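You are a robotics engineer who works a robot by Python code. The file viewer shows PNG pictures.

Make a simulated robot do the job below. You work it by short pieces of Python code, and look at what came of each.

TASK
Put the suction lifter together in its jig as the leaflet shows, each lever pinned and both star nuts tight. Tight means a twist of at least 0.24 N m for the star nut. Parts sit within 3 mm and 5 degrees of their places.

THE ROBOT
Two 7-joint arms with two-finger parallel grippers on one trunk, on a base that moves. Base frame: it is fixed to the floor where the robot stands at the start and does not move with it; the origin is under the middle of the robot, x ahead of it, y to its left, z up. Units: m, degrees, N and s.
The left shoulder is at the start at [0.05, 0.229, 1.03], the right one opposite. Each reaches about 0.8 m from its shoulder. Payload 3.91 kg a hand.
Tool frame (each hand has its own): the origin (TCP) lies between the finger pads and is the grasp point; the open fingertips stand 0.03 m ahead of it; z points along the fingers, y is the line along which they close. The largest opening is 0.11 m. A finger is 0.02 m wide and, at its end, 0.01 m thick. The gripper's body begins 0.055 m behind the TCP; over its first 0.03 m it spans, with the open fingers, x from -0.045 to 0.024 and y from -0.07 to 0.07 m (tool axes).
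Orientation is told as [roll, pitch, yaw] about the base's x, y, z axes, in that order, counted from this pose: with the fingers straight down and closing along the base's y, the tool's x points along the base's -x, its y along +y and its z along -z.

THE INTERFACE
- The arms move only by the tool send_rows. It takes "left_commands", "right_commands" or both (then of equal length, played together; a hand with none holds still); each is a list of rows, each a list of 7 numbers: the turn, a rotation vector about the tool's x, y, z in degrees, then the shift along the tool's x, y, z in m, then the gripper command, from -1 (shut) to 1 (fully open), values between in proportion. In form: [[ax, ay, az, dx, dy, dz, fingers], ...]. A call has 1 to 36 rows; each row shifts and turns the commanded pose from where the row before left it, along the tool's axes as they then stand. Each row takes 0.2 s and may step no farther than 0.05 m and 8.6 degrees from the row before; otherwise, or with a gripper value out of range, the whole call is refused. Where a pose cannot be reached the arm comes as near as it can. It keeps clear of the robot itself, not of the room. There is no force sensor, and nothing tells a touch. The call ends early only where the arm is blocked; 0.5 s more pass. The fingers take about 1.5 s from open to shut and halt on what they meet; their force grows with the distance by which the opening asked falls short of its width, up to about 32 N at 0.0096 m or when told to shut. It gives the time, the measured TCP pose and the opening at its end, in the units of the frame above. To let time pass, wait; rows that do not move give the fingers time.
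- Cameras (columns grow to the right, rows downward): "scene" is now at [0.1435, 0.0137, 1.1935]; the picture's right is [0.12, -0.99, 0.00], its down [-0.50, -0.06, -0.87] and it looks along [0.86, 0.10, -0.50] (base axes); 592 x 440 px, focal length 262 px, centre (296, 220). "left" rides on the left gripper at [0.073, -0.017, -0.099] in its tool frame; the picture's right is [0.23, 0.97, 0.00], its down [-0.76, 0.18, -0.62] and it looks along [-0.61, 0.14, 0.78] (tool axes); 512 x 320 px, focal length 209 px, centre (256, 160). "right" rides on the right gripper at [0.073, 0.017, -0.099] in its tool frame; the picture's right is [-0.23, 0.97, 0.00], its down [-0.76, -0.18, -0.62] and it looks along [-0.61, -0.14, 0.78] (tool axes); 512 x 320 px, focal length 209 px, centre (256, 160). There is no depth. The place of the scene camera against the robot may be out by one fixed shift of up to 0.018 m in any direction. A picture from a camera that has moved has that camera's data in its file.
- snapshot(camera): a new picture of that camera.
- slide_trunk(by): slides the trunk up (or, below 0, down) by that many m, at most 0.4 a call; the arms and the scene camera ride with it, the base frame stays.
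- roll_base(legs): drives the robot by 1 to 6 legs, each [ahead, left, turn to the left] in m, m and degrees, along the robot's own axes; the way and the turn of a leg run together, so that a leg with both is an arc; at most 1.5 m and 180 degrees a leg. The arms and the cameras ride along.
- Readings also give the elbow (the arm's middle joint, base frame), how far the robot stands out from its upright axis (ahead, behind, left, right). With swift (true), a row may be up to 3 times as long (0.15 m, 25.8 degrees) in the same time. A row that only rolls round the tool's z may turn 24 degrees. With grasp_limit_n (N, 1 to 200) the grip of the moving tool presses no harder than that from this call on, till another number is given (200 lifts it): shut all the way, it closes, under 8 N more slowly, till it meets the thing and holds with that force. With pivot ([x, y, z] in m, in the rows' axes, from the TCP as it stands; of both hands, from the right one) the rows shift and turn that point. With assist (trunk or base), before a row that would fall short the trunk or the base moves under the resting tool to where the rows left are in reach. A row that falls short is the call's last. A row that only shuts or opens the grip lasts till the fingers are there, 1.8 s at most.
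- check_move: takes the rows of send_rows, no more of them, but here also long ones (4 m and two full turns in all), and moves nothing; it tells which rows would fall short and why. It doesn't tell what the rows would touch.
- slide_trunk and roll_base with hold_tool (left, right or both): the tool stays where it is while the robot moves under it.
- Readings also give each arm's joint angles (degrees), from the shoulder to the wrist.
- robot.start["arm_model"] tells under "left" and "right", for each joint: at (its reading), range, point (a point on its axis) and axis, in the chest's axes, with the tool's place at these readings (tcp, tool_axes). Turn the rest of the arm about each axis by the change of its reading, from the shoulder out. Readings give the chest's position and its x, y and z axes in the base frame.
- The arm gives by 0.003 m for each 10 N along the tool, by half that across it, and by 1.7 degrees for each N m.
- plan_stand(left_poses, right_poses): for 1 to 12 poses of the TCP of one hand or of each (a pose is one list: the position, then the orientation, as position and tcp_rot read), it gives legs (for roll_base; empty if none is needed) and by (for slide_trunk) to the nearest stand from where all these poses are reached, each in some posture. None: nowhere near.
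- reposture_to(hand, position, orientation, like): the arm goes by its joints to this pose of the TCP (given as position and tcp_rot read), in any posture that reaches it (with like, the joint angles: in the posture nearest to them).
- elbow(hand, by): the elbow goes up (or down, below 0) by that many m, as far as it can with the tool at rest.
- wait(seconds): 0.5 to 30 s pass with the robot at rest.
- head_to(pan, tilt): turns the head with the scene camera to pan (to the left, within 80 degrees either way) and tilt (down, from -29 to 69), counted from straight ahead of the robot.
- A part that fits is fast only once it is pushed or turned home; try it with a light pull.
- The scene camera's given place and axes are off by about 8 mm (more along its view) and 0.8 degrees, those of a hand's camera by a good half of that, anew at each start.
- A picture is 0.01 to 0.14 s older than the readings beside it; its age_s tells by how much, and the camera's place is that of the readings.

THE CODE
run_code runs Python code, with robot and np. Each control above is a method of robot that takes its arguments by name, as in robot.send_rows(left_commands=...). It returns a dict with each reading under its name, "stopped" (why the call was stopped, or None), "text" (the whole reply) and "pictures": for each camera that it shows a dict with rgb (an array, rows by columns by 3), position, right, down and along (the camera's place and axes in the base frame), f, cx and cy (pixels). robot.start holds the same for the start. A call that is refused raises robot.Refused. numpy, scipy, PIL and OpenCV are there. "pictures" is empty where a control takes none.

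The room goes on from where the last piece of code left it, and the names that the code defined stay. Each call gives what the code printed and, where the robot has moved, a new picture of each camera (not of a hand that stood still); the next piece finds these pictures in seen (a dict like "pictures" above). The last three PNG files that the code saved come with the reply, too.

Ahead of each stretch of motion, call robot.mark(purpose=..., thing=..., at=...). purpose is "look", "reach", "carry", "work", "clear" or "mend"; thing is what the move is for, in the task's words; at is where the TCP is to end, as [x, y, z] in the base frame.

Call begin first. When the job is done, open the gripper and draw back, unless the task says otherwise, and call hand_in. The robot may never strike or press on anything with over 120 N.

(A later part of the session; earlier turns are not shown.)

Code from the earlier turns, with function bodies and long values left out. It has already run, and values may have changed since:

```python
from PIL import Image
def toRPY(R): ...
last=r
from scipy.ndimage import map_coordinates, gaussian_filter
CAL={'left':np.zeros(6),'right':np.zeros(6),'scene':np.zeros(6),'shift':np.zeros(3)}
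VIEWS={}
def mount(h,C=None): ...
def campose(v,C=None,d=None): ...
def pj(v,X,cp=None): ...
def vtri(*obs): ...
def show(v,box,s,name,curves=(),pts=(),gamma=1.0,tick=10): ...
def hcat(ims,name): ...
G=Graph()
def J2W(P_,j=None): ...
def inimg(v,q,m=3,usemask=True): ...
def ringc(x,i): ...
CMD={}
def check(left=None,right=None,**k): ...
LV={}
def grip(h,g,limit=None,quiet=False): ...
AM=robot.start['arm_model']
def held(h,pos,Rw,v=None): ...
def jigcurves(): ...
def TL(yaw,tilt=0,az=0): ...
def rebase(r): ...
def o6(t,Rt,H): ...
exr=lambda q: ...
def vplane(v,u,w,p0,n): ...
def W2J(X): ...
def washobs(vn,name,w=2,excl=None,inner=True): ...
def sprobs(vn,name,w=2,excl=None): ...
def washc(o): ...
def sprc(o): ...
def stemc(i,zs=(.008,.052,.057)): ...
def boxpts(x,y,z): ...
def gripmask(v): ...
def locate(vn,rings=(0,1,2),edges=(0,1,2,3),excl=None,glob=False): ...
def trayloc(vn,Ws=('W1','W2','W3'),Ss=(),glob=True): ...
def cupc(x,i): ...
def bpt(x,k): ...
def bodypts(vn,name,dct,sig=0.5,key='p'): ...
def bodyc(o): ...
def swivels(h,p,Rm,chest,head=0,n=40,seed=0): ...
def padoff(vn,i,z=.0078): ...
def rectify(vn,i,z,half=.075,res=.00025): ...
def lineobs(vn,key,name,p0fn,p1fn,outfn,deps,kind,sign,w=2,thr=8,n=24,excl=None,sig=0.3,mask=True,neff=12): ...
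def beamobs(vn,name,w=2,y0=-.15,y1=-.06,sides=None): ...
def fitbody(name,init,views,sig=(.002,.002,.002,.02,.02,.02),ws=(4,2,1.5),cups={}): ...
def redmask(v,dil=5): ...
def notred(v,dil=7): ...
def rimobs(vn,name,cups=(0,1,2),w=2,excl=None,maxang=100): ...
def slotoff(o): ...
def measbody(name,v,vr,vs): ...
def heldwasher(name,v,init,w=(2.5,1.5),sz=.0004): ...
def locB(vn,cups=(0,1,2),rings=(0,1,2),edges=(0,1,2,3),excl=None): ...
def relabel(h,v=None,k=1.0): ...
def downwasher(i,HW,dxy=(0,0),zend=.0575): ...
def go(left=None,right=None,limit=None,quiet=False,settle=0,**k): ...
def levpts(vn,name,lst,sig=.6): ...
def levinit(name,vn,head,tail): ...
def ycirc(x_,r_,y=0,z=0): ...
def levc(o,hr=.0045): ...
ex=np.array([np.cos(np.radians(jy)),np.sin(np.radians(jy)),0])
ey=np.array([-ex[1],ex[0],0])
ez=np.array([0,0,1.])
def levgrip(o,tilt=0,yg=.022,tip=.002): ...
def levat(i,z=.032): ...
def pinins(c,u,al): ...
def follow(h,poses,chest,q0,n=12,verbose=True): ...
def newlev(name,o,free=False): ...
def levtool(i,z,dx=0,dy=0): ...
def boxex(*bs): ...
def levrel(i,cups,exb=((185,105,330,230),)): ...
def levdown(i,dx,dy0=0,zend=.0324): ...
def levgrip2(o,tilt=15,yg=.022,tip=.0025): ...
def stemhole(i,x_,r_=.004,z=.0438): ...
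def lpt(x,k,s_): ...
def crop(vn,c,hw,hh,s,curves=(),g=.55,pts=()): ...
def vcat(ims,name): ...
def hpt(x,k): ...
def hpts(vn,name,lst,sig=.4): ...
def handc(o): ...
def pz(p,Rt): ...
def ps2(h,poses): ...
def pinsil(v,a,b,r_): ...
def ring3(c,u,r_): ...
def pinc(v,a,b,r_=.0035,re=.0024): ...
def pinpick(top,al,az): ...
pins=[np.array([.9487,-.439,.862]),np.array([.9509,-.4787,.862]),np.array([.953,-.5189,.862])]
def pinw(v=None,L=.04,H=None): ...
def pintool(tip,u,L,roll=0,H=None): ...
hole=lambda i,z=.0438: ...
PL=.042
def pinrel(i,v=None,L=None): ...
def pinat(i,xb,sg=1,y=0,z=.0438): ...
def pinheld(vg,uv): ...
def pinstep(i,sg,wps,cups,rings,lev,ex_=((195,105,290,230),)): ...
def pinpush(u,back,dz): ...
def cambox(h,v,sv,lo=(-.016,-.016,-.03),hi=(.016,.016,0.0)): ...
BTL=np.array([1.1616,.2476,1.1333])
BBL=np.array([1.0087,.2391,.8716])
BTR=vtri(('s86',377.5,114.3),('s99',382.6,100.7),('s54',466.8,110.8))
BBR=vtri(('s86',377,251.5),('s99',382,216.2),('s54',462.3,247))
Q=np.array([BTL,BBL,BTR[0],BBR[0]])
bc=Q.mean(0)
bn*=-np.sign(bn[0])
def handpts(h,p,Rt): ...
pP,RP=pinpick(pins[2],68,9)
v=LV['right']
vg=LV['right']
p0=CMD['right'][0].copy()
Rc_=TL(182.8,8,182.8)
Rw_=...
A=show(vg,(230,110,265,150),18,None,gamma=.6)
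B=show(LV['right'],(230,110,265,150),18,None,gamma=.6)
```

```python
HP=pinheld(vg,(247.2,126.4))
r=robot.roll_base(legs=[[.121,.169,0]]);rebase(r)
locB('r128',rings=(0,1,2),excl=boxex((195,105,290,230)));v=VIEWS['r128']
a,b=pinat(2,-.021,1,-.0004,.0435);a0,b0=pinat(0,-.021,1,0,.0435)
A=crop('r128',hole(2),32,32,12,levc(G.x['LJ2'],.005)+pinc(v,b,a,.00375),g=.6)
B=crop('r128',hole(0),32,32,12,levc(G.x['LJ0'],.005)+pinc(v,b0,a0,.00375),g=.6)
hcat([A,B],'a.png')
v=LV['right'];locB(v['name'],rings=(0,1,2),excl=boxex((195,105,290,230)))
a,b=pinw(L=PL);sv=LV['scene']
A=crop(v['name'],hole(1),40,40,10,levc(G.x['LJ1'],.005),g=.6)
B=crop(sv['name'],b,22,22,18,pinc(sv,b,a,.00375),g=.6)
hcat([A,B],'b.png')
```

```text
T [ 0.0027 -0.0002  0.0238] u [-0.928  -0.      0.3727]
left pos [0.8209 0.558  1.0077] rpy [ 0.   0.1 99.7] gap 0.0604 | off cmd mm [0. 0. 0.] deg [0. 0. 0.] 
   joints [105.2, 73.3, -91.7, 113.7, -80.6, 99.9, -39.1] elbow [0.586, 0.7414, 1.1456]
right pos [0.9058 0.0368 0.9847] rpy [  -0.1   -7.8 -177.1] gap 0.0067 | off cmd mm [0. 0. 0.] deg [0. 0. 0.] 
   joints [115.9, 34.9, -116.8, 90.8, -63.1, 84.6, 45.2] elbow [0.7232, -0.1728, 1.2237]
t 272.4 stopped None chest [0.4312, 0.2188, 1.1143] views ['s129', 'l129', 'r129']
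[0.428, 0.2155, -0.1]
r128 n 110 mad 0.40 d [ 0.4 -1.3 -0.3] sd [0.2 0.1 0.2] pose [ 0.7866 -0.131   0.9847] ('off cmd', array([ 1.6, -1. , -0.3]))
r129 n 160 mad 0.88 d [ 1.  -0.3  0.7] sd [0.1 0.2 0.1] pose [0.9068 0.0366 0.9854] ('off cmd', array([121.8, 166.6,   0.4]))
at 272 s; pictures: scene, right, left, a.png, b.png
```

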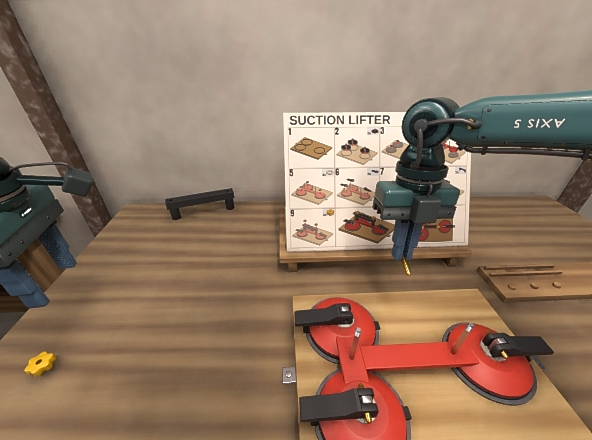

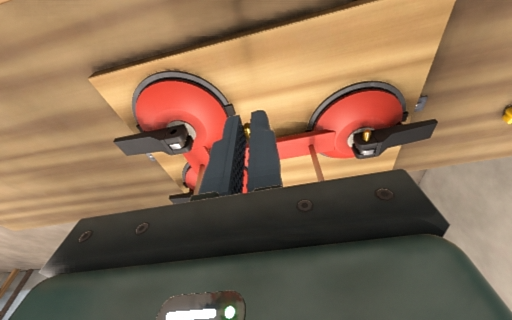

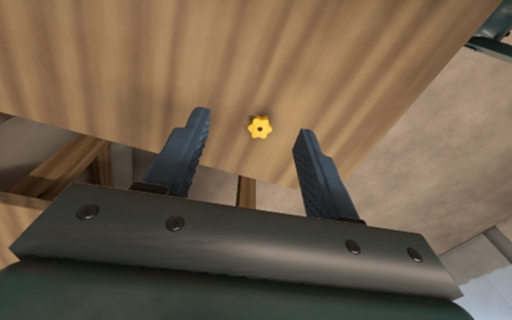

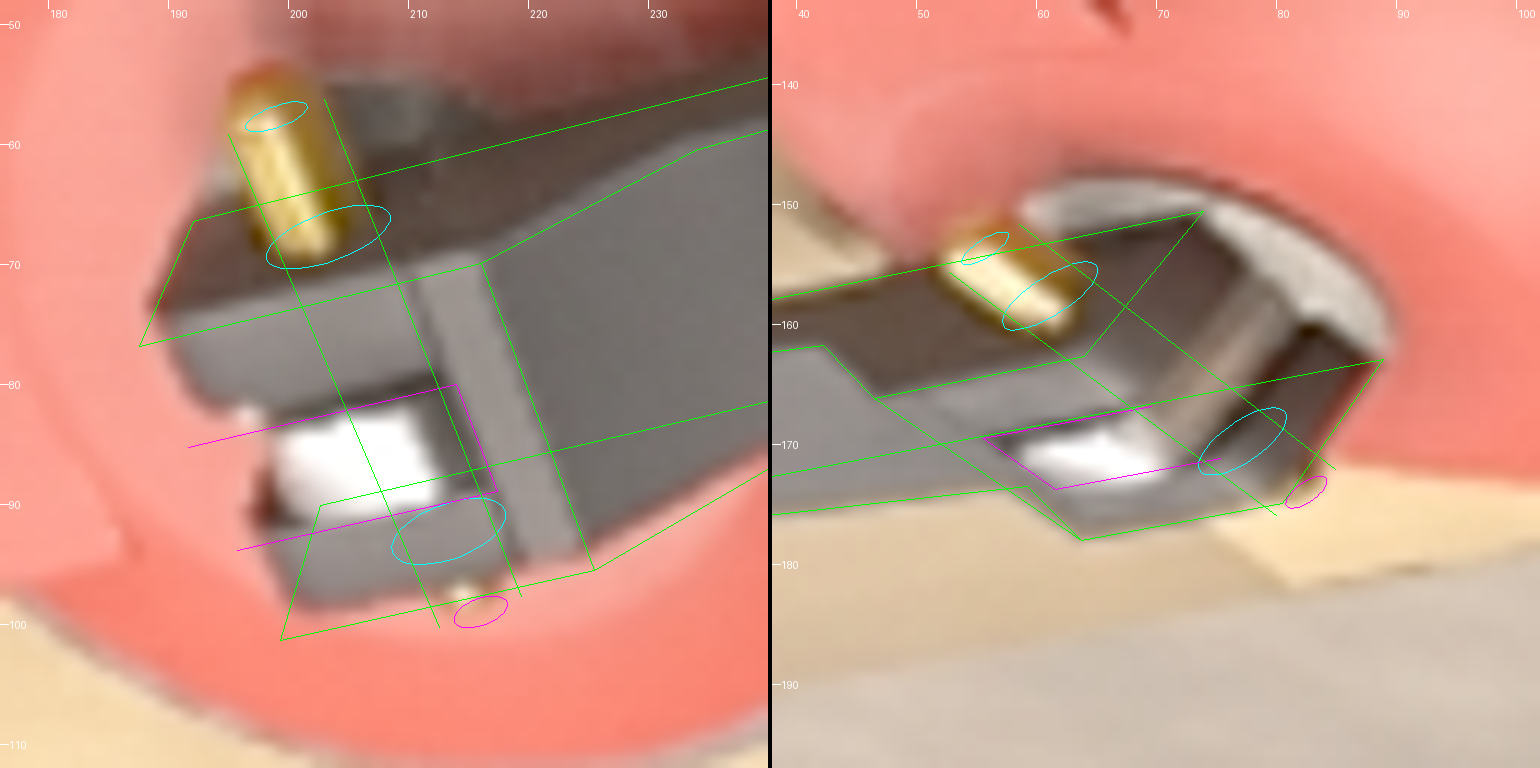

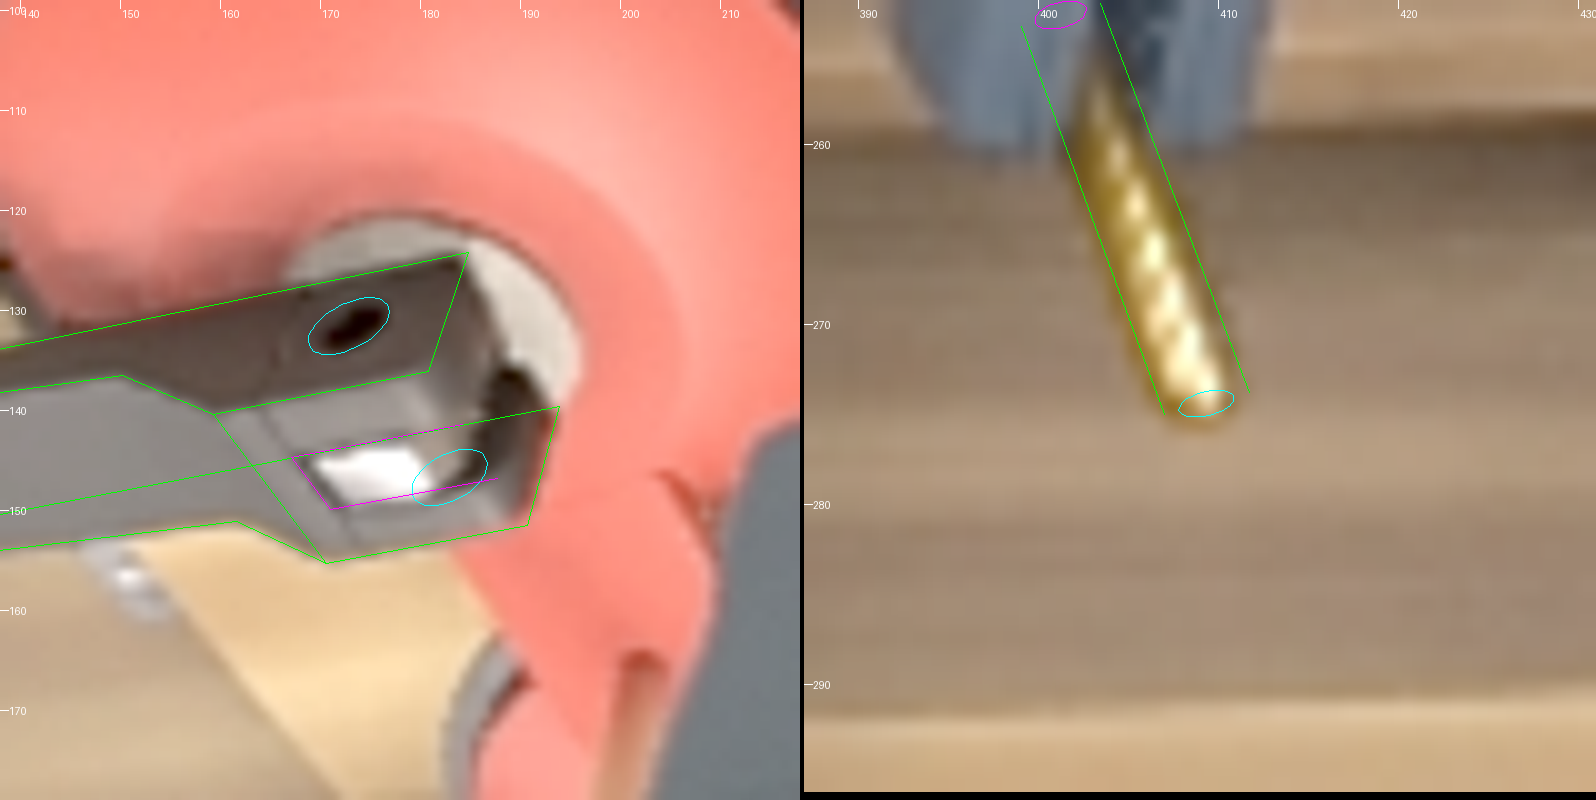

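```python
def axisticks(vn,i,xs,y=0,z=.0435,r_=.0024):
    c=ringc(G.x,i);return [(J2W(ycirc(c[0]+x_,r_,c[1]+y,z)),k) for k,x_ in enumerate(xs)]
c2=J2W(ringc(G.x,2)+[.02,0,.0435]);c0=J2W(ringc(G.x,0)+[.02,0,.0435])
A=crop('r129',c2,14,14,28,axisticks('r129',2,(.020,.022,.024),-.0004),g=.9)
B=crop('r128',c2,14,14,28,axisticks('r128',2,(.020,.022,.024),-.0004),g=.9)
hcat([A,B],'a.png')
c2=J2W(ringc(G.x,2)+[-.02,0,.0435]);c0=J2W(ringc(G.x,0)+[-.02,0,.0435])
locate('s129',rings=(0,1,2),excl=notred(VIEWS['s129'],3))
A=crop('s129',c0,14,14,20,axisticks('s129',0,(-.018,-.020,-.022),0),g=.9)
B=crop('r125',c0,14,14,20,axisticks('r125',0,(-.018,-.020,-.022),0),g=.9)
C=crop('r114',c2,14,14,20,axisticks('r114',2,(-.018,-.020,-.022),-.0004),g=.9)
hcat([A,B,C],'b.png')
```

```text
s129 n 184 mad 0.38 d [-0.   0.4 -1.2] sd [0.4 0.4 0.4] pose [0.572  0.2186 1.2683]
at 272 s; pictures: a.png, b.png
```

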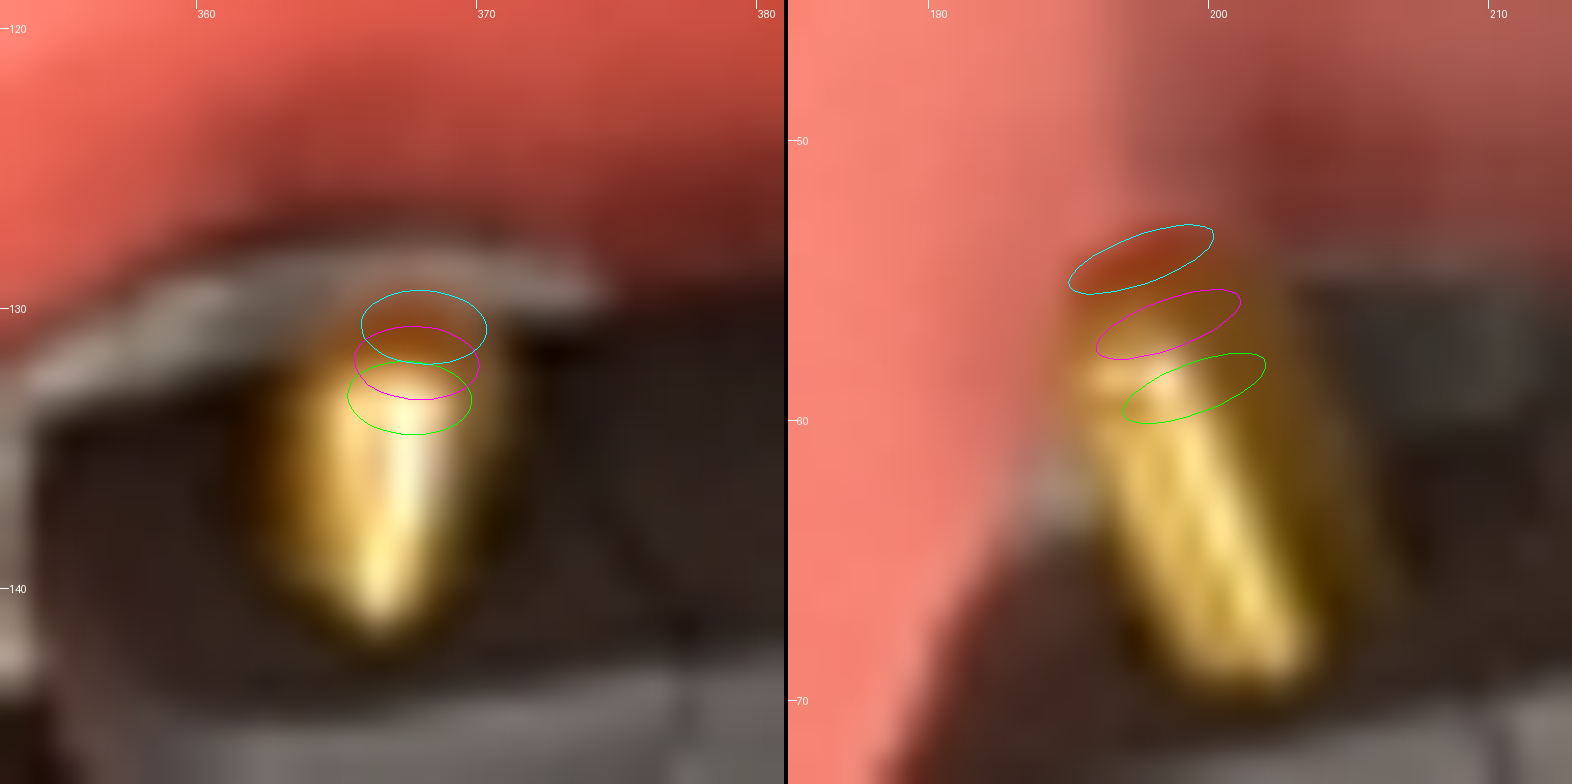

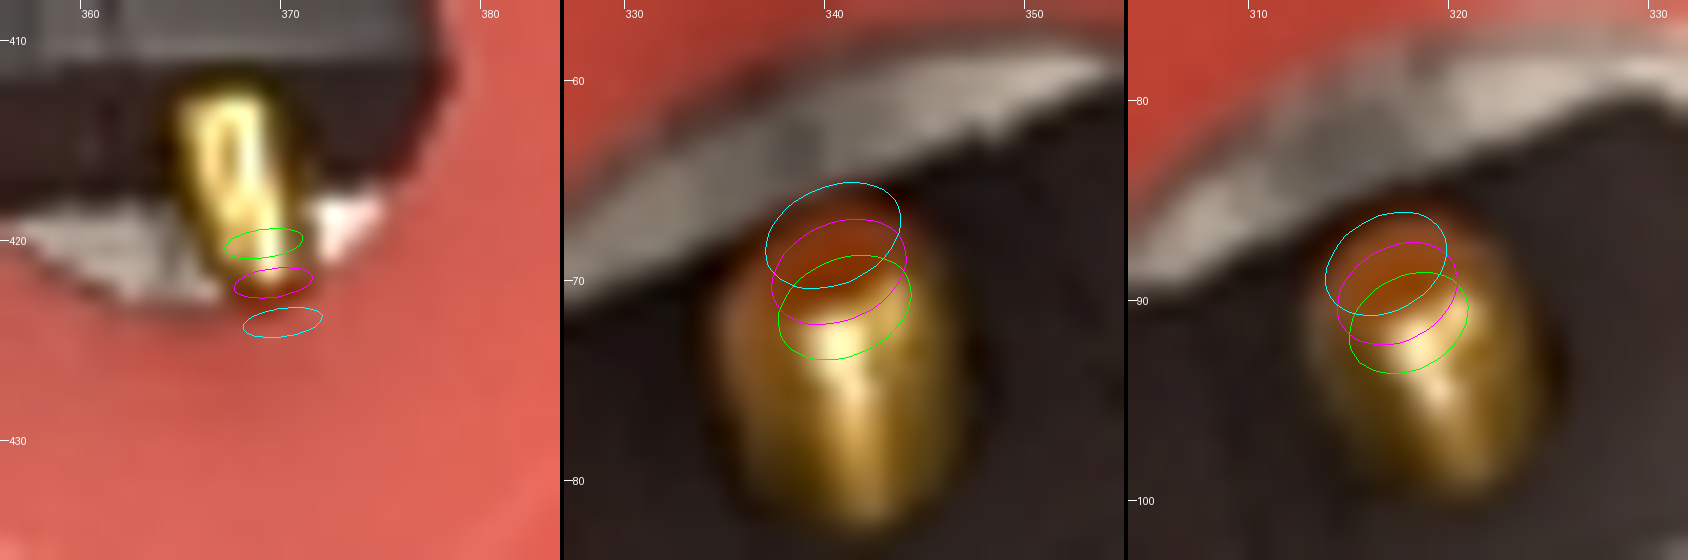

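```python
import cv2
BR_=BBR[0];TR_=BTR[0]
def LP(u,w): 
    u=np.asarray(u,float)[...,None];w=np.asarray(w,float)[...,None]
    return (BTL*(1-u)+TR_*u)*(1-w)+(BBL*(1-u)+BR_*u)*w
def rectify(vn,u0,u1,w0,w1,ppm=8000):
    U,W=np.meshgrid(np.linspace(u0,u1,int((u1-u0)*.421*ppm)),np.linspace(w0,w1,int((w1-w0)*.302*ppm)))
    q=pj(VIEWS[vn],LP(U,W)).astype(np.float32)-.5
    return cv2.remap(VIEWS[vn]['rgb'],q[...,0],q[...,1],cv2.INTER_CUBIC)
def bestviews(u,w,n=10):
    out=[]
    for k,v in VIEWS.items():
        t,Rc=campose(v);X=LP(u,w)
        if ((X-t)@Rc)[2]<.03 or (t-bc)@bn<0: continue
        q=pj(v,X)
        if not inimg(v,q[None],8,k[0]!='s')[0]: continue
        J=np.stack([(pj(v,LP(u+.001,w))-q)/.421,(pj(v,LP(u,w+.001))-q)/.302]);s=np.linalg.svd(J)[1]
        out.append((round(np.linalg.norm(J[1]),2),round(s[1],2),k))
    return sorted(out,reverse=True)[:n]
print('above',bestviews(.8,.85));print('big',bestviews(.45,.85));print('9',bestviews(.15,.85));print('8',bestviews(.85,.55));print('7',bestviews(.62,.55))
Image.fromarray(rectify('s86',0,1,0,1,3500)).save('a.png')
Image.fromarray(rectify('r114',0,.75,.35,1,4500)).save('b.png')
```

```text
above [(np.float64(0.52), np.float64(0.47), 'l1'), (np.float64(0.45), np.float64(0.45), 's50'), (np.float64(0.45), np.float64(0.45), 's49'), (np.float64(0.45), np.float64(0.45), 's45'), (np.float64(0.45), np.float64(0.45), 's44'), (np.float64(0.45), np.float64(0.45), 's43'), (np.float64(0.45), np.float64(0.45), 's41'), (np.float64(0.45), np.float64(0.45), 's39'), (np.float64(0.45), np.float64(0.45), 's38'), (np.float64(0.45), np.float64(0.45), 's37')]
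big [(np.float64(0.61), np.float64(0.53), 'r13'), (np.float64(0.46), np.float64(0.46), 's45'), (np.float64(0.46), np.float64(0.46), 's44'), (np.float64(0.46), np.float64(0.46), 's43'), (np.float64(0.46), np.float64(0.46), 's41'), (np.float64(0.46), np.float64(0.46), 's39'), (np.float64(0.46), np.float64(0.46), 's38'), (np.float64(0.46), np.float64(0.46), 's37'), (np.float64(0.46), np.float64(0.46), 's36'), (np.float64(0.46), np.float64(0.46), 's33')]
9 [(np.float64(0.47), np.float64(0.47), 'l1'), (np.float64(0.47), np.float64(0.46), 's45'), (np.float64(0.47), np.float64(0.46), 's44'), (np.float64(0.46), np.float64(0.46), 's90'), (np.float64(0.46), np.float64(0.46), 's89'), (np.float64(0.46), np.float64(0.46), 's88'), (np.float64(0.46), np.float64(0.46), 's85'), (np.float64(0.46), np.float64(0.46), 's84'), (np.float64(0.46), np.float64(0.46), 's83'), (np.float64(0.46), np.float64(0.46), 's81')]
8 [(np.float64(0.65), np.float64(0.55), 'l1'), (np.float64(0.46), np.float64(0.46), 's45'), (np.float64(0.46), np.float64(0.46), 's44'), (np.float64(0.46), np.float64(0.46), 's43'), (np.float64(0.46), np.float64(0.46), 's41'), (np.float64(0.46), np.float64(0.46), 's39'), (np.float64(0.46), np.float64(0.46), 's38'), (np.float64(0.46), np.float64(0.46), 's37'), (np.float64(0.46), np.float64(0.46), 's36'), (np.float64(0.46), np.float64(0.46), 's33')]
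7 [(np.float64(0.47), np.float64(0.46), 's45'), (np.float64(0.47), np.float64(0.46), 's44'), (np.float64(0.47), np.float64(0.46), 's43'), (np.float64(0.47), np.float64(0.46), 's41'), (np.float64(0.47), np.float64(0.46), 's39'), (np.float64(0.47), np.float64(0.46), 's38'), (np.float64(0.47), np.float64(0.46), 's37'), (np.float64(0.47), np.float64(0.46), 's33'), (np.float64(0.47), np.float64(0.46), 's31'), (np.float64(0.47), np.float64(0.46), 's30')]
at 272 s; pictures: a.png, b.png
```

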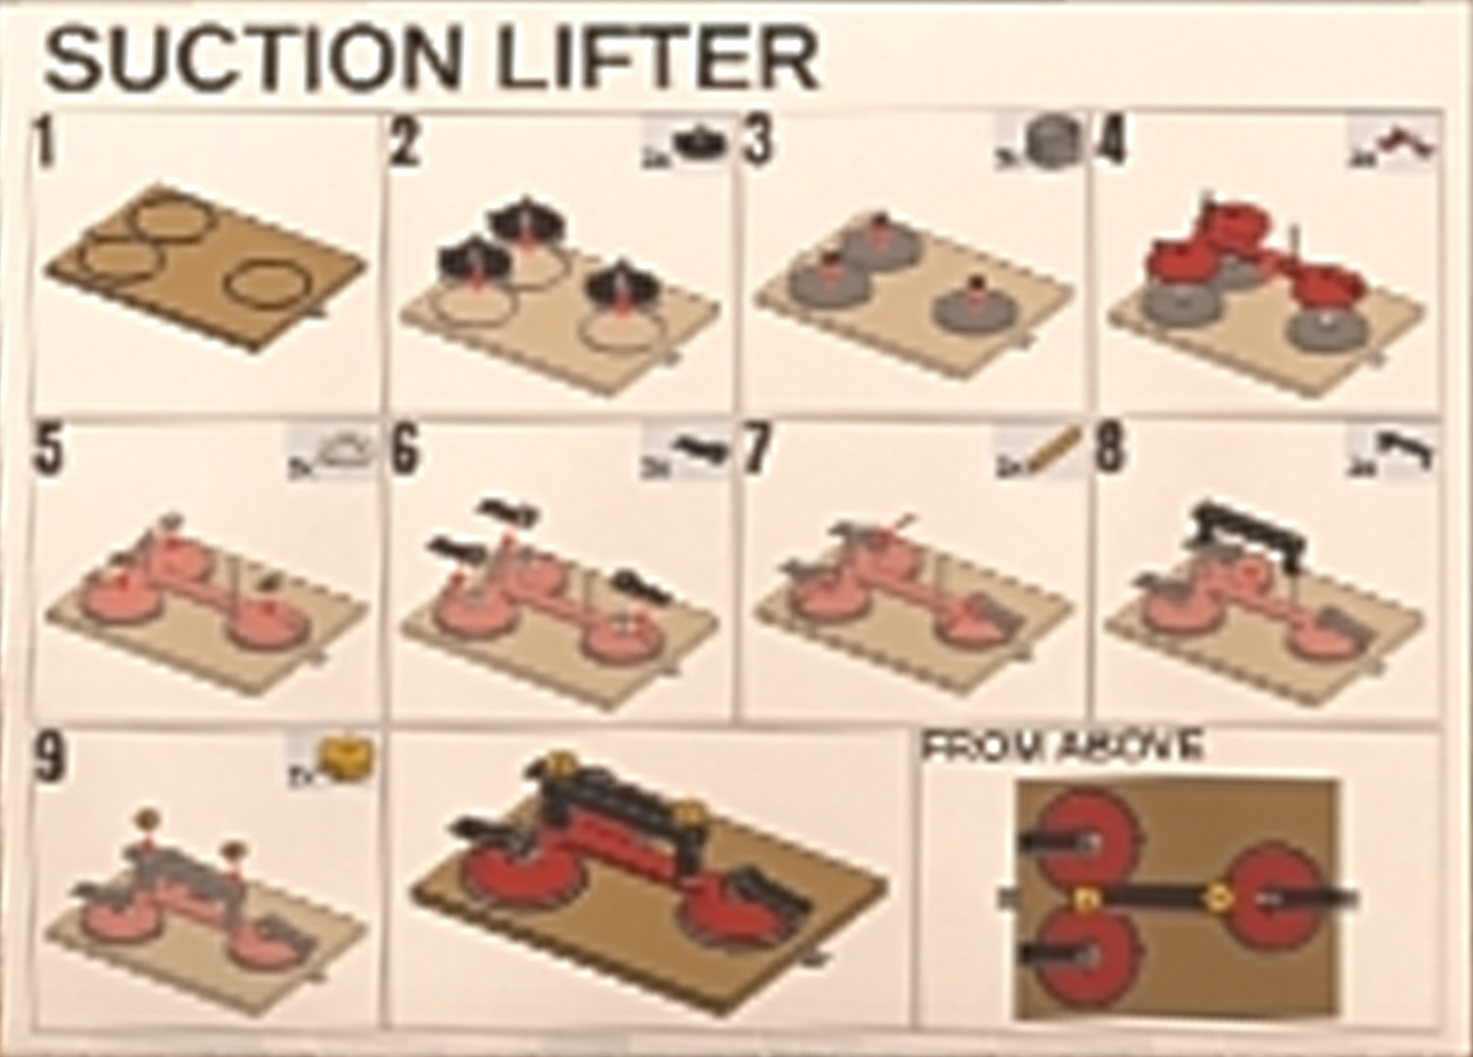

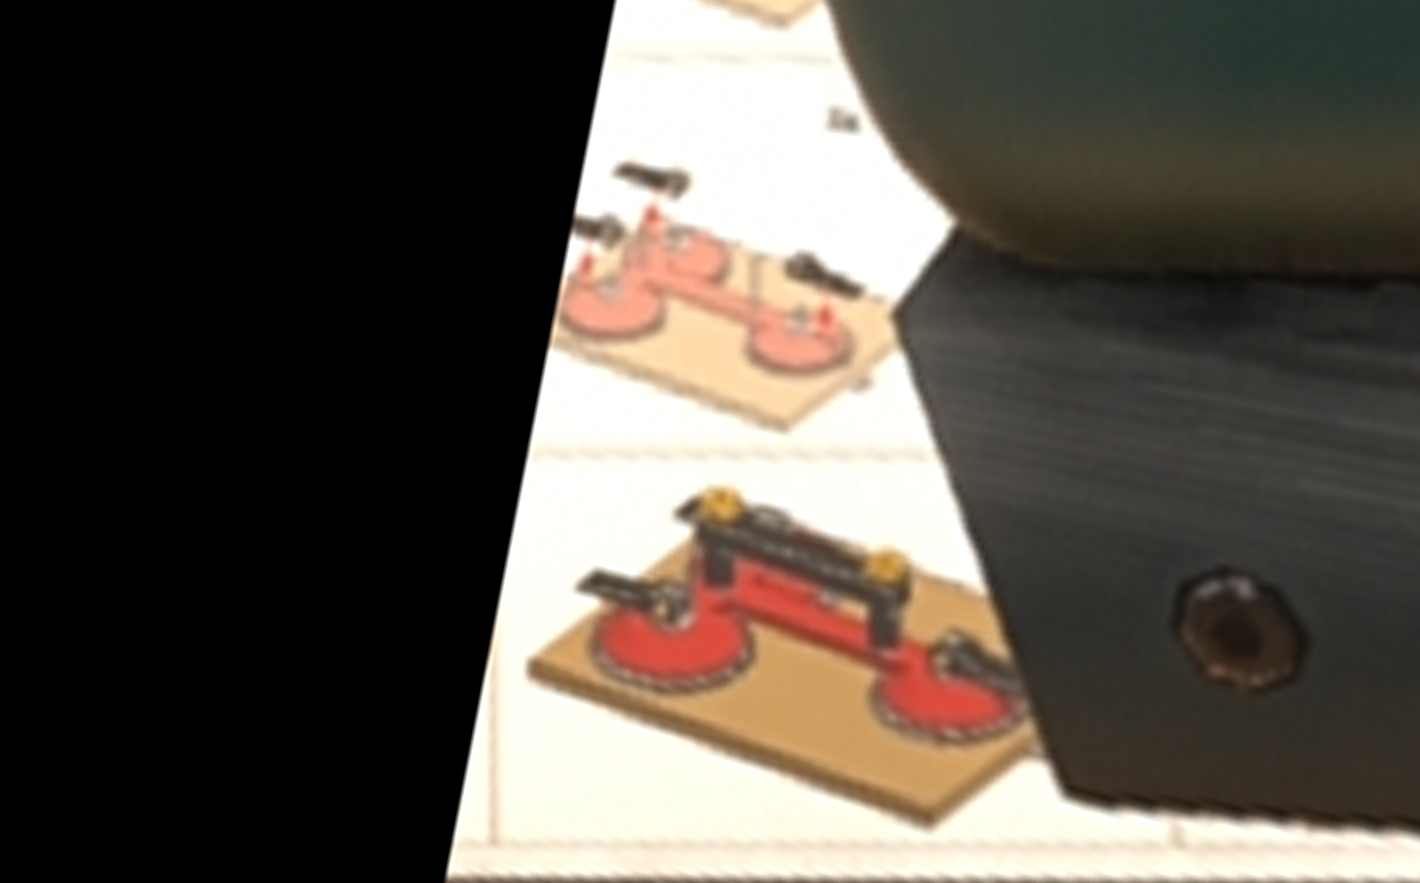

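```python
def stack(u0,u1,w0,w1,ref='s86',ppm=8000,thr=.97):
    R_=rectify(ref,u0,u1,w0,w1,ppm).astype(np.float32);g0=R_.mean(2);out=[];used=[];seenp=set()
    for k,v in VIEWS.items():
        if k[0]!='s' or campose(v)[0][0]<.55: continue
        im=rectify(k,u0,u1,w0,w1,ppm).astype(np.float32)
        try:
            cc,Wm=cv2.findTransformECC(g0,im.mean(2),np.eye(2,3,dtype=np.float32),cv2.MOTION_AFFINE,(3,60,1e-5),None,5)
        except cv2.error: continue
        if cc<thr: continue
        im=cv2.warpAffine(im,Wm,im.shape[1::-1],flags=cv2.INTER_LINEAR|cv2.WARP_INVERSE_MAP,borderMode=cv2.BORDER_REPLICATE)
        out.append(im*R_.mean((0,1))/im.mean((0,1)));used.append(k)
    print(len(used));return np.mean(out,0)
S=stack(.66,.94,.71,.99,ppm=12000)
Sh=S+1.2*(S-gaussian_filter(S,(14,14,0)))
Image.fromarray(np.clip(Sh,0,255).astype(np.uint8)).save('a.png')
Y=S[...,1]-S[...,2]
Image.fromarray(np.clip((Y+10)*4,0,255).astype(np.uint8)).save('b.png')
```

```text
32
at 272 s; pictures: a.png, b.png
```

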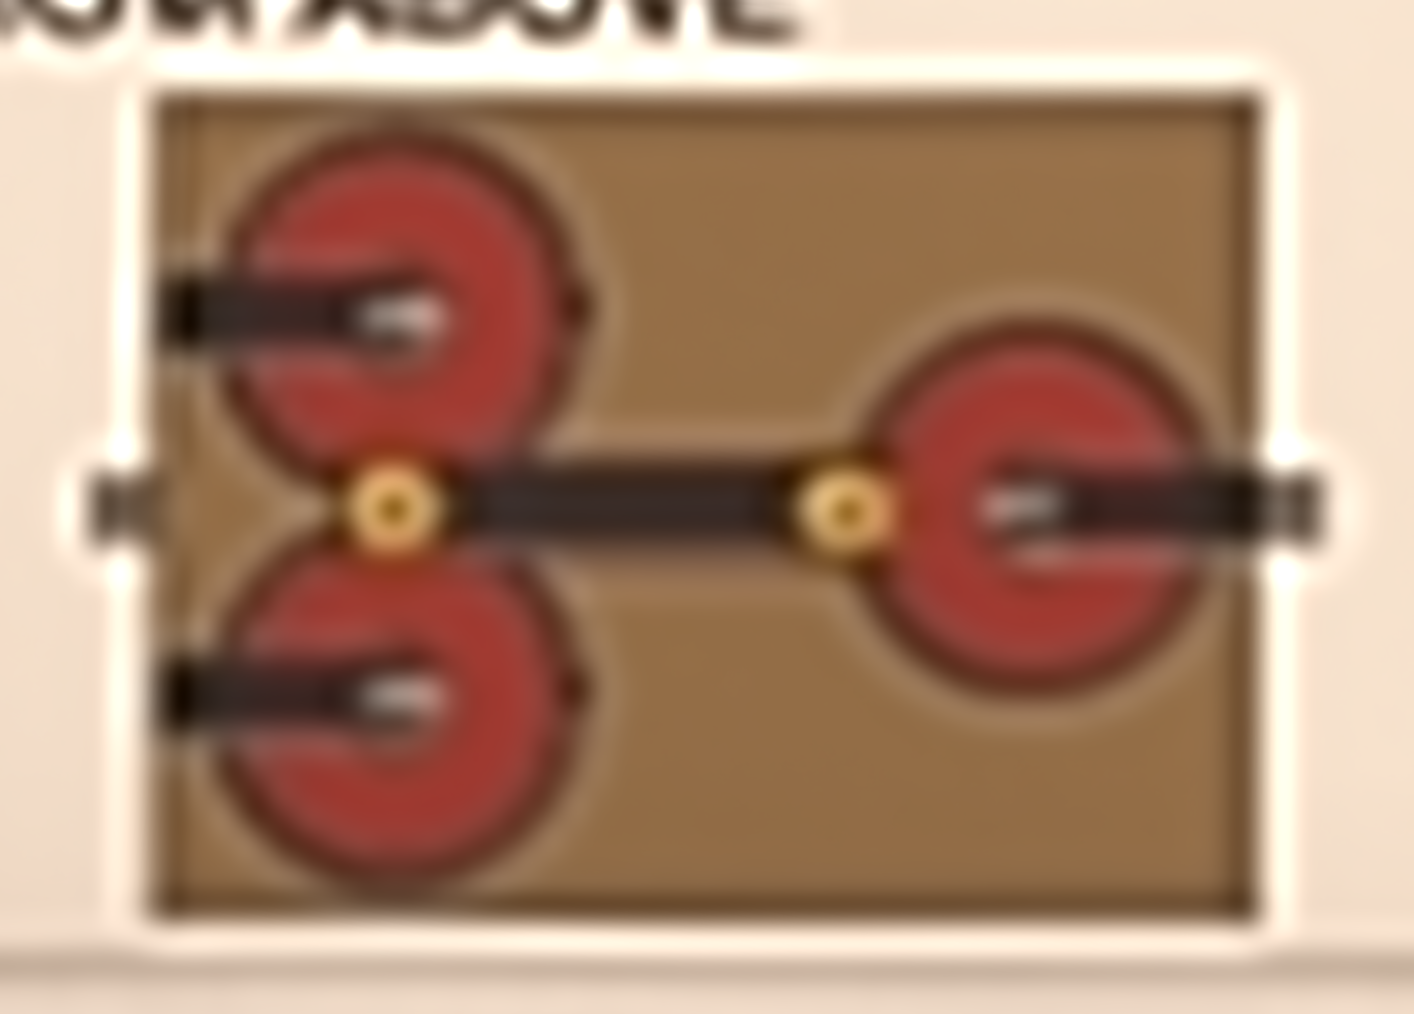

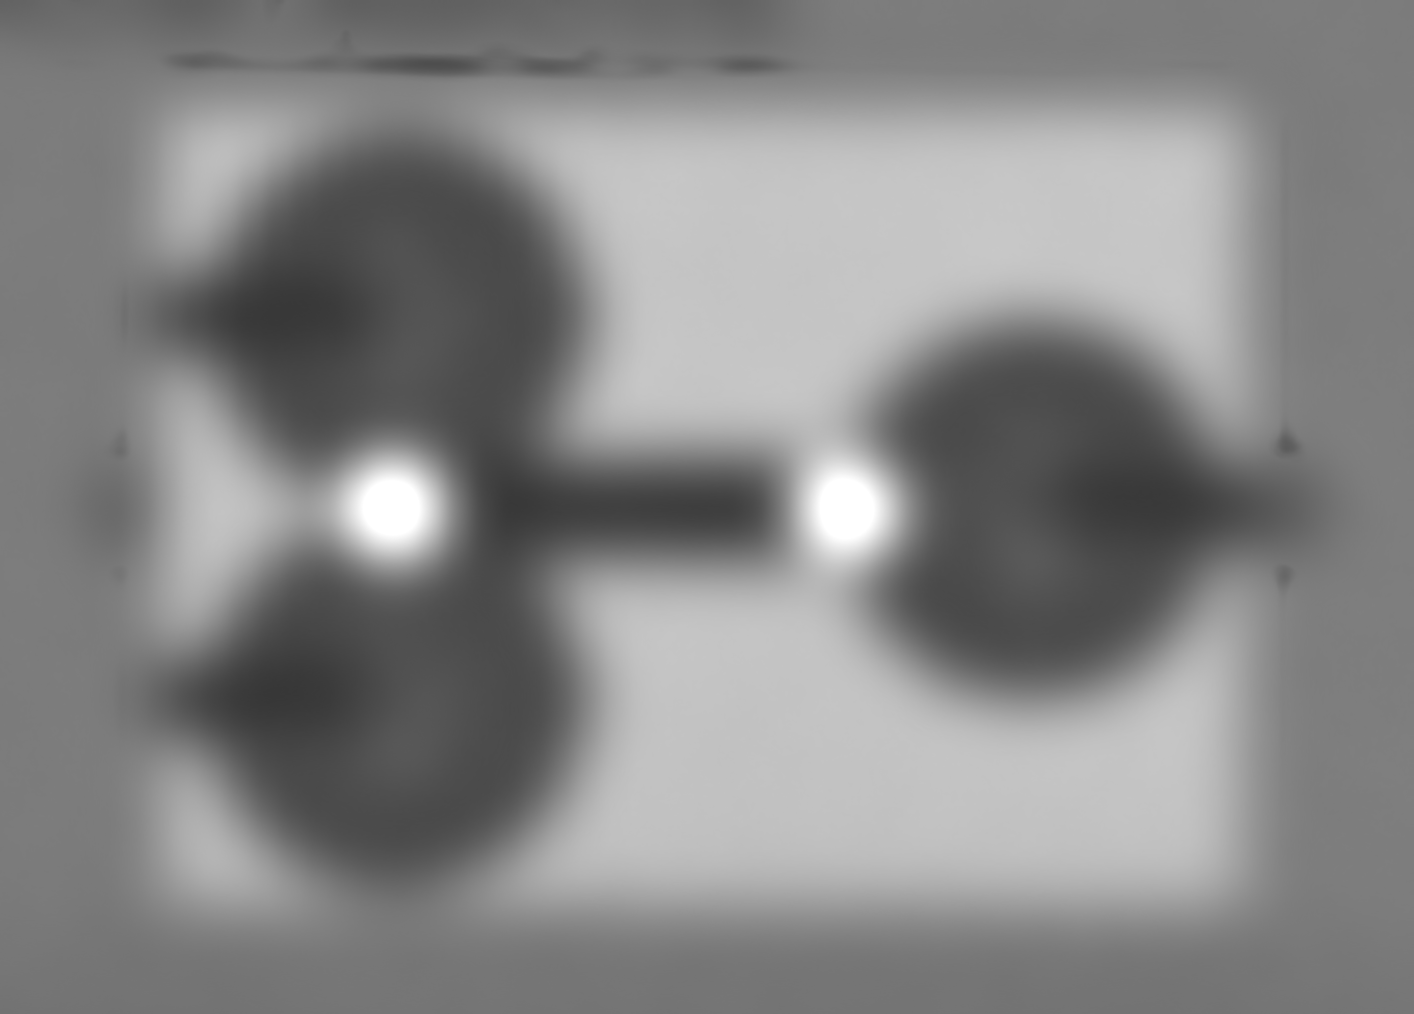

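```python
np.set_printoptions(linewidth=200)
for nm,(cx_,cy_) in(('stem1',(398,316)),('stem0',(396,695)),('stem2',(1030,505))):
    ys=np.arange(-120,121,15)
    print(nm,'G-B',np.array([Y[cy_+d,cx_-10:cx_+10].mean() for d in ys]).round(1))
    print('       G',np.array([S[cy_+d,cx_-10:cx_+10,1].mean() for d in ys]).round(0))
print((ys/2.87).round(0))
Image.fromarray(np.clip((Y-5)*25,0,255).astype(np.uint8)).save('b.png')
```

```text
stem1 G-B [ 9.2  9.3  9.9 10.4 10.6 10.4 10.2 10.1 10.2 10.6 11.  11.4 11.4 11.2 11.6 13.8 19.8]
       G [ 61.  60.  61.  62.  63.  57.  60.  96. 118.  93.  73.  72.  66.  62.  61.  60.  60.]
stem0 G-B [22.6 15.4 12.  10.4 10.1 10.  10.  10.  10.1 10.5 11.2 11.7 11.8 11.3 10.4  9.5  8.8]
       G [ 62.  59.  60.  61.  61.  56.  60.  93. 116.  94.  73.  74.  69.  61.  60.  59.  59.]
stem2 G-B [ 9.2  9.3  9.8 10.3 10.4 10.2  9.9  9.6  9.9 10.5 11.5 12.2 12.3 11.7 10.7  9.8  9.3]
       G [ 61.  59.  61.  63.  64.  60.  62.  87. 104.  85.  74.  86.  80.  63.  58.  59.  60.]
[-42. -37. -31. -26. -21. -16. -10.  -5.   0.   5.  10.  16.  21.  26.  31.  37.  42.]
at 272 s; pictures: b.png
```

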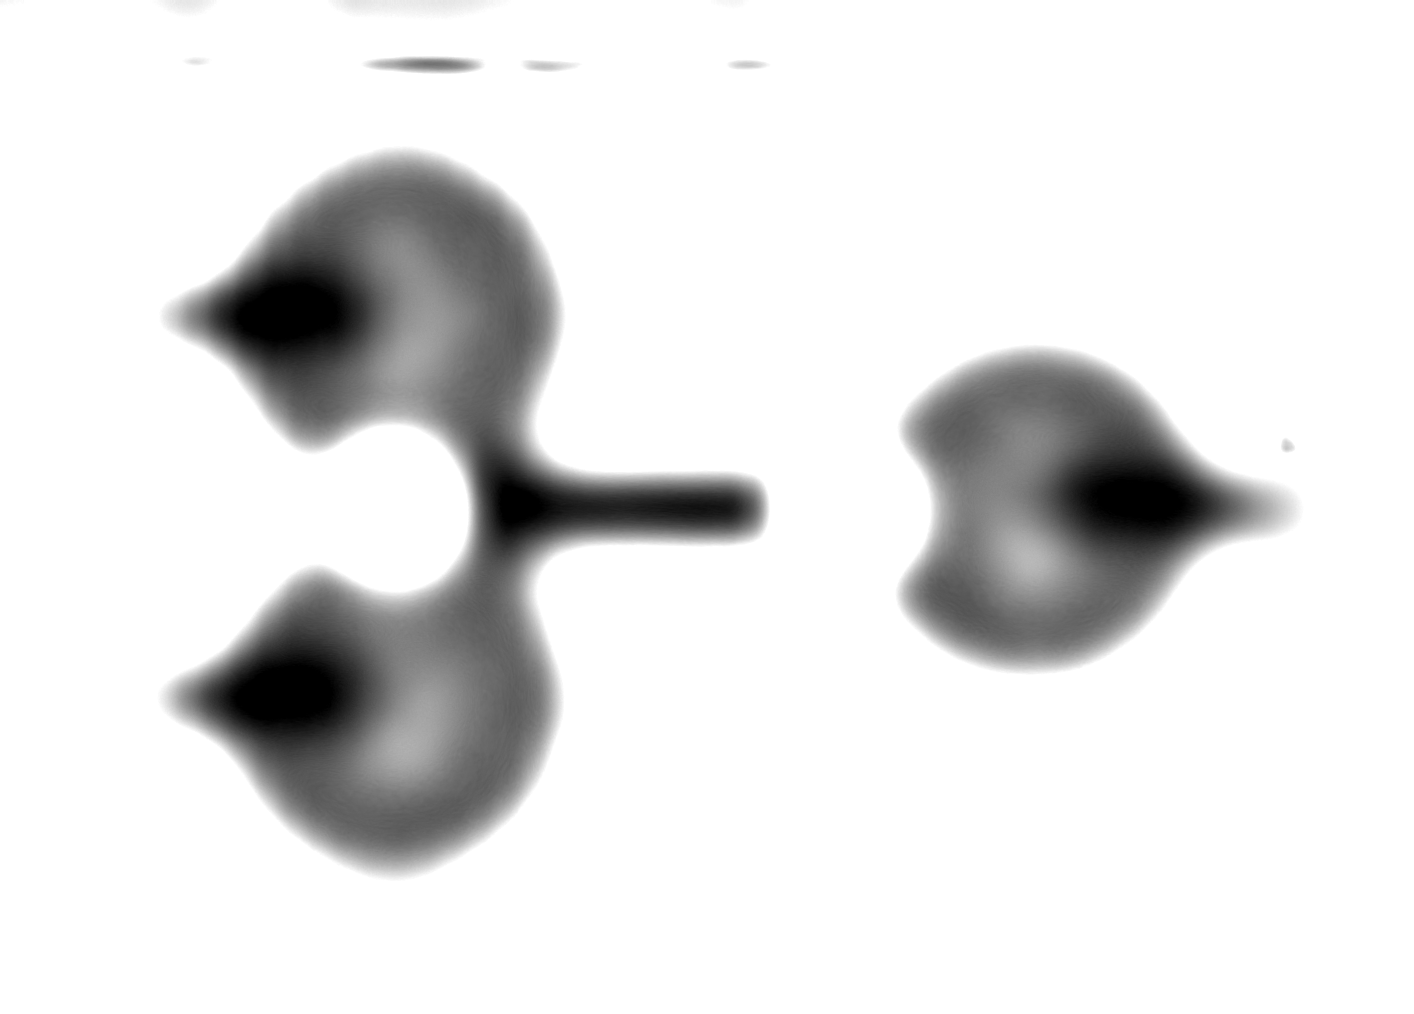

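```python
PL=.043
p1,R1=pintool(hole(1)+(.0126+.0055)*ex,-ex,PL);p1=p1-[.001,-.0003,.0005]
print(p1,toRPY(R1),((handpts('right',p1,R1)[0]-bc)@bn).min())
Rw_=[(p1+[.002,-.03,.05],TL(182.8,17,182.8),None,.03),(p1+[0.001,-.003,.014],R1,None,.025),(p1,R1,None,.01)]
check(right=Rw_)
go(right=Rw_,settle=2)
vn=LV['right']['name'];locB(vn,rings=(1,2),excl=boxex((195,105,290,230)));a,b=pinrel(1)
sv=LV['scene'];locate(sv['name'],rings=(0,1,2),excl=notred(sv,3))
A=show(vn,(150,50,350,200),4.5,None,levc(G.x['LJ1'],.005)+jigcurves(),gamma=.7)
B=crop(sv['name'],b,28,28,14,levc(G.x['LJ1'],.005)+pinc(sv,b,a,.00375),g=.7)
hcat([A,B],'a.png')
```

```text
[0.9091 0.1404 0.9027] [   0.      -21.8795 -177.2012] 0.022074699013196107
8 rows: every row is in reach
right pos [0.9088 0.1418 0.9027] rpy [  -0.2  -21.7 -176.9] gap 0.0067 | off cmd mm [-0.4  1.4  0. ] deg [ 0.2  -0.13  0.2 ] 
   joints [100.4, 14.2, -115.0, 70.3, -56.0, 87.8, 45.4] elbow [0.7856, -0.0688, 1.1656]
t 275.1 stopped None chest [0.4315, 0.2179, 1.1152] views ['s130', 'r130']
r130 n 86 mad 1.35 d [ 0.3 -0.6  0.1] sd [0.1 0.1 0.1] pose [0.9091 0.1412 0.9028] ('off cmd', array([-0. ,  0.8,  0.1]))
pin back [60.26  1.3  43.36] tip [17.26  1.27 43.16]
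s130 n 178 mad 0.38 d [-0.   0.7 -1. ] sd [0.4 0.4 0.4] pose [0.5725 0.2195 1.2684]
at 275 s; pictures: scene, right, a.png
```

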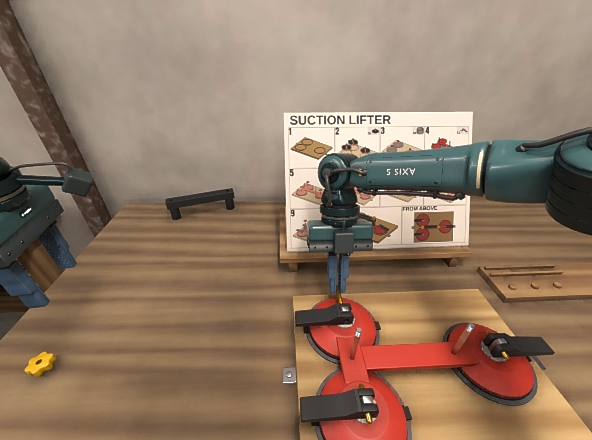

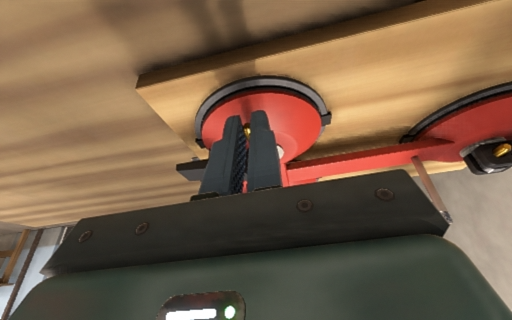

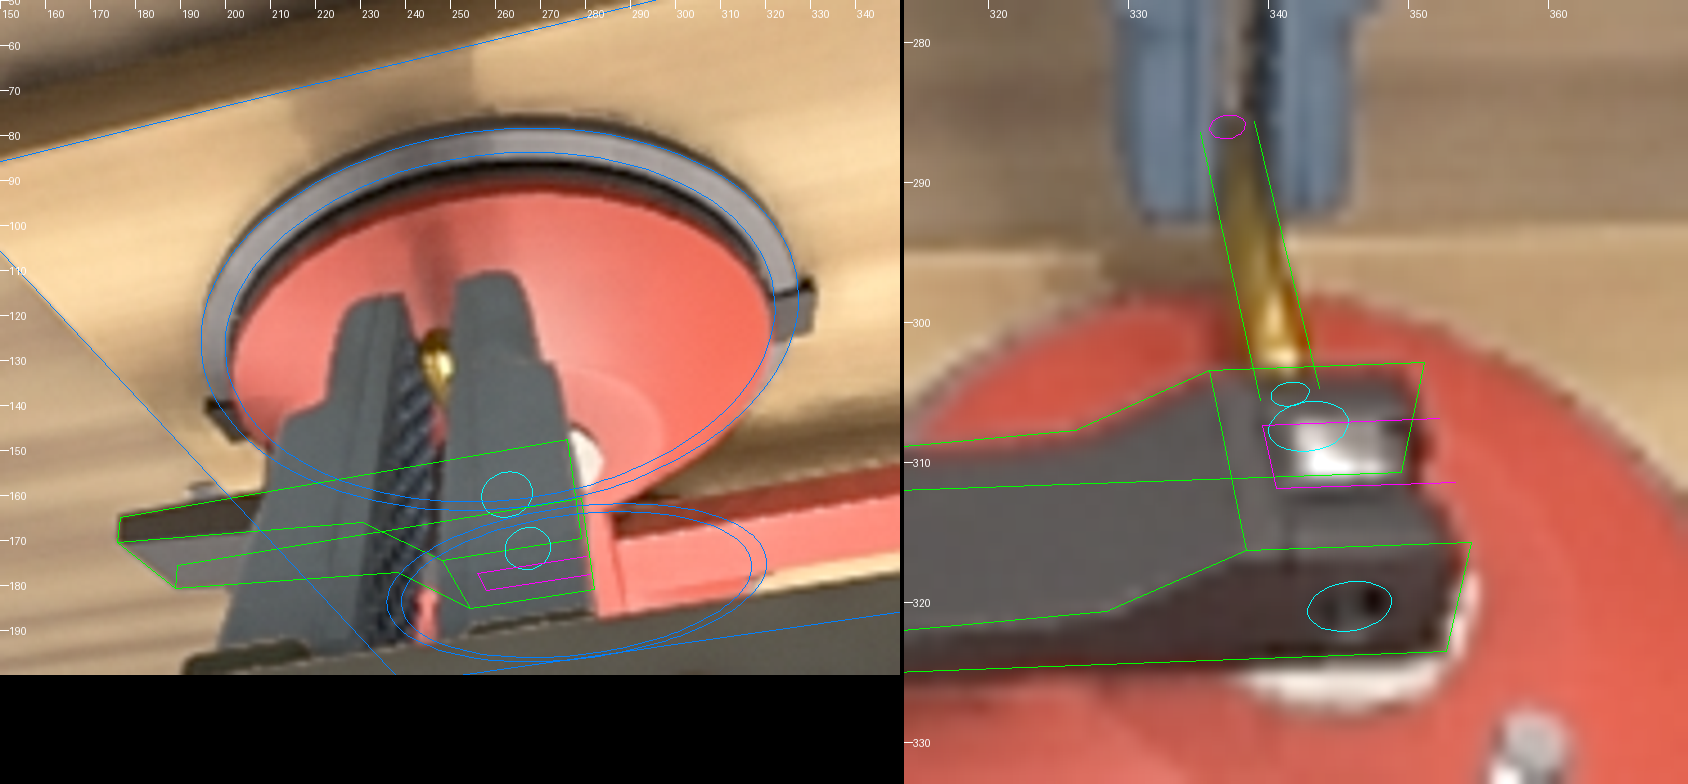

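```python
dl=-.0012*ey+.0002*ez
robot.mark(purpose='work',thing='pin',at=(CMD['right'][0]+dl-.027*ex).tolist())
tip=pinstep(1,-1,[(dl-.001*ex,.002),(dl-.011*ex,.003)],(1,),(1,2),'LJ1')
```

```text
right pos [0.8986 0.1394 0.903 ] rpy [  -0.2  -21.7 -177. ] gap 0.0067 | off cmd mm [0.4 0.7 0.1] deg [ 0.19 -0.14  0.11] 
   joints [101.1, 15.8, -115.1, 74.0, -56.2, 86.7, 47.1] elbow [0.7788, -0.0763, 1.1685]
t 276.8 stopped None chest [0.4315, 0.218, 1.1152] views ['s131', 'r131']
r131 n 90 mad 1.09 d [ 0.1 -0.2  0. ] sd [0.1 0.1 0.1] pose [0.8988 0.1392 0.903 ] ('off cmd', array([0.5, 0.6, 0.1]))
pin back [49.79 -0.22 43.58] tip [ 6.79 -0.27 43.39]
at 277 s; pictures: scene, right, a.png
```

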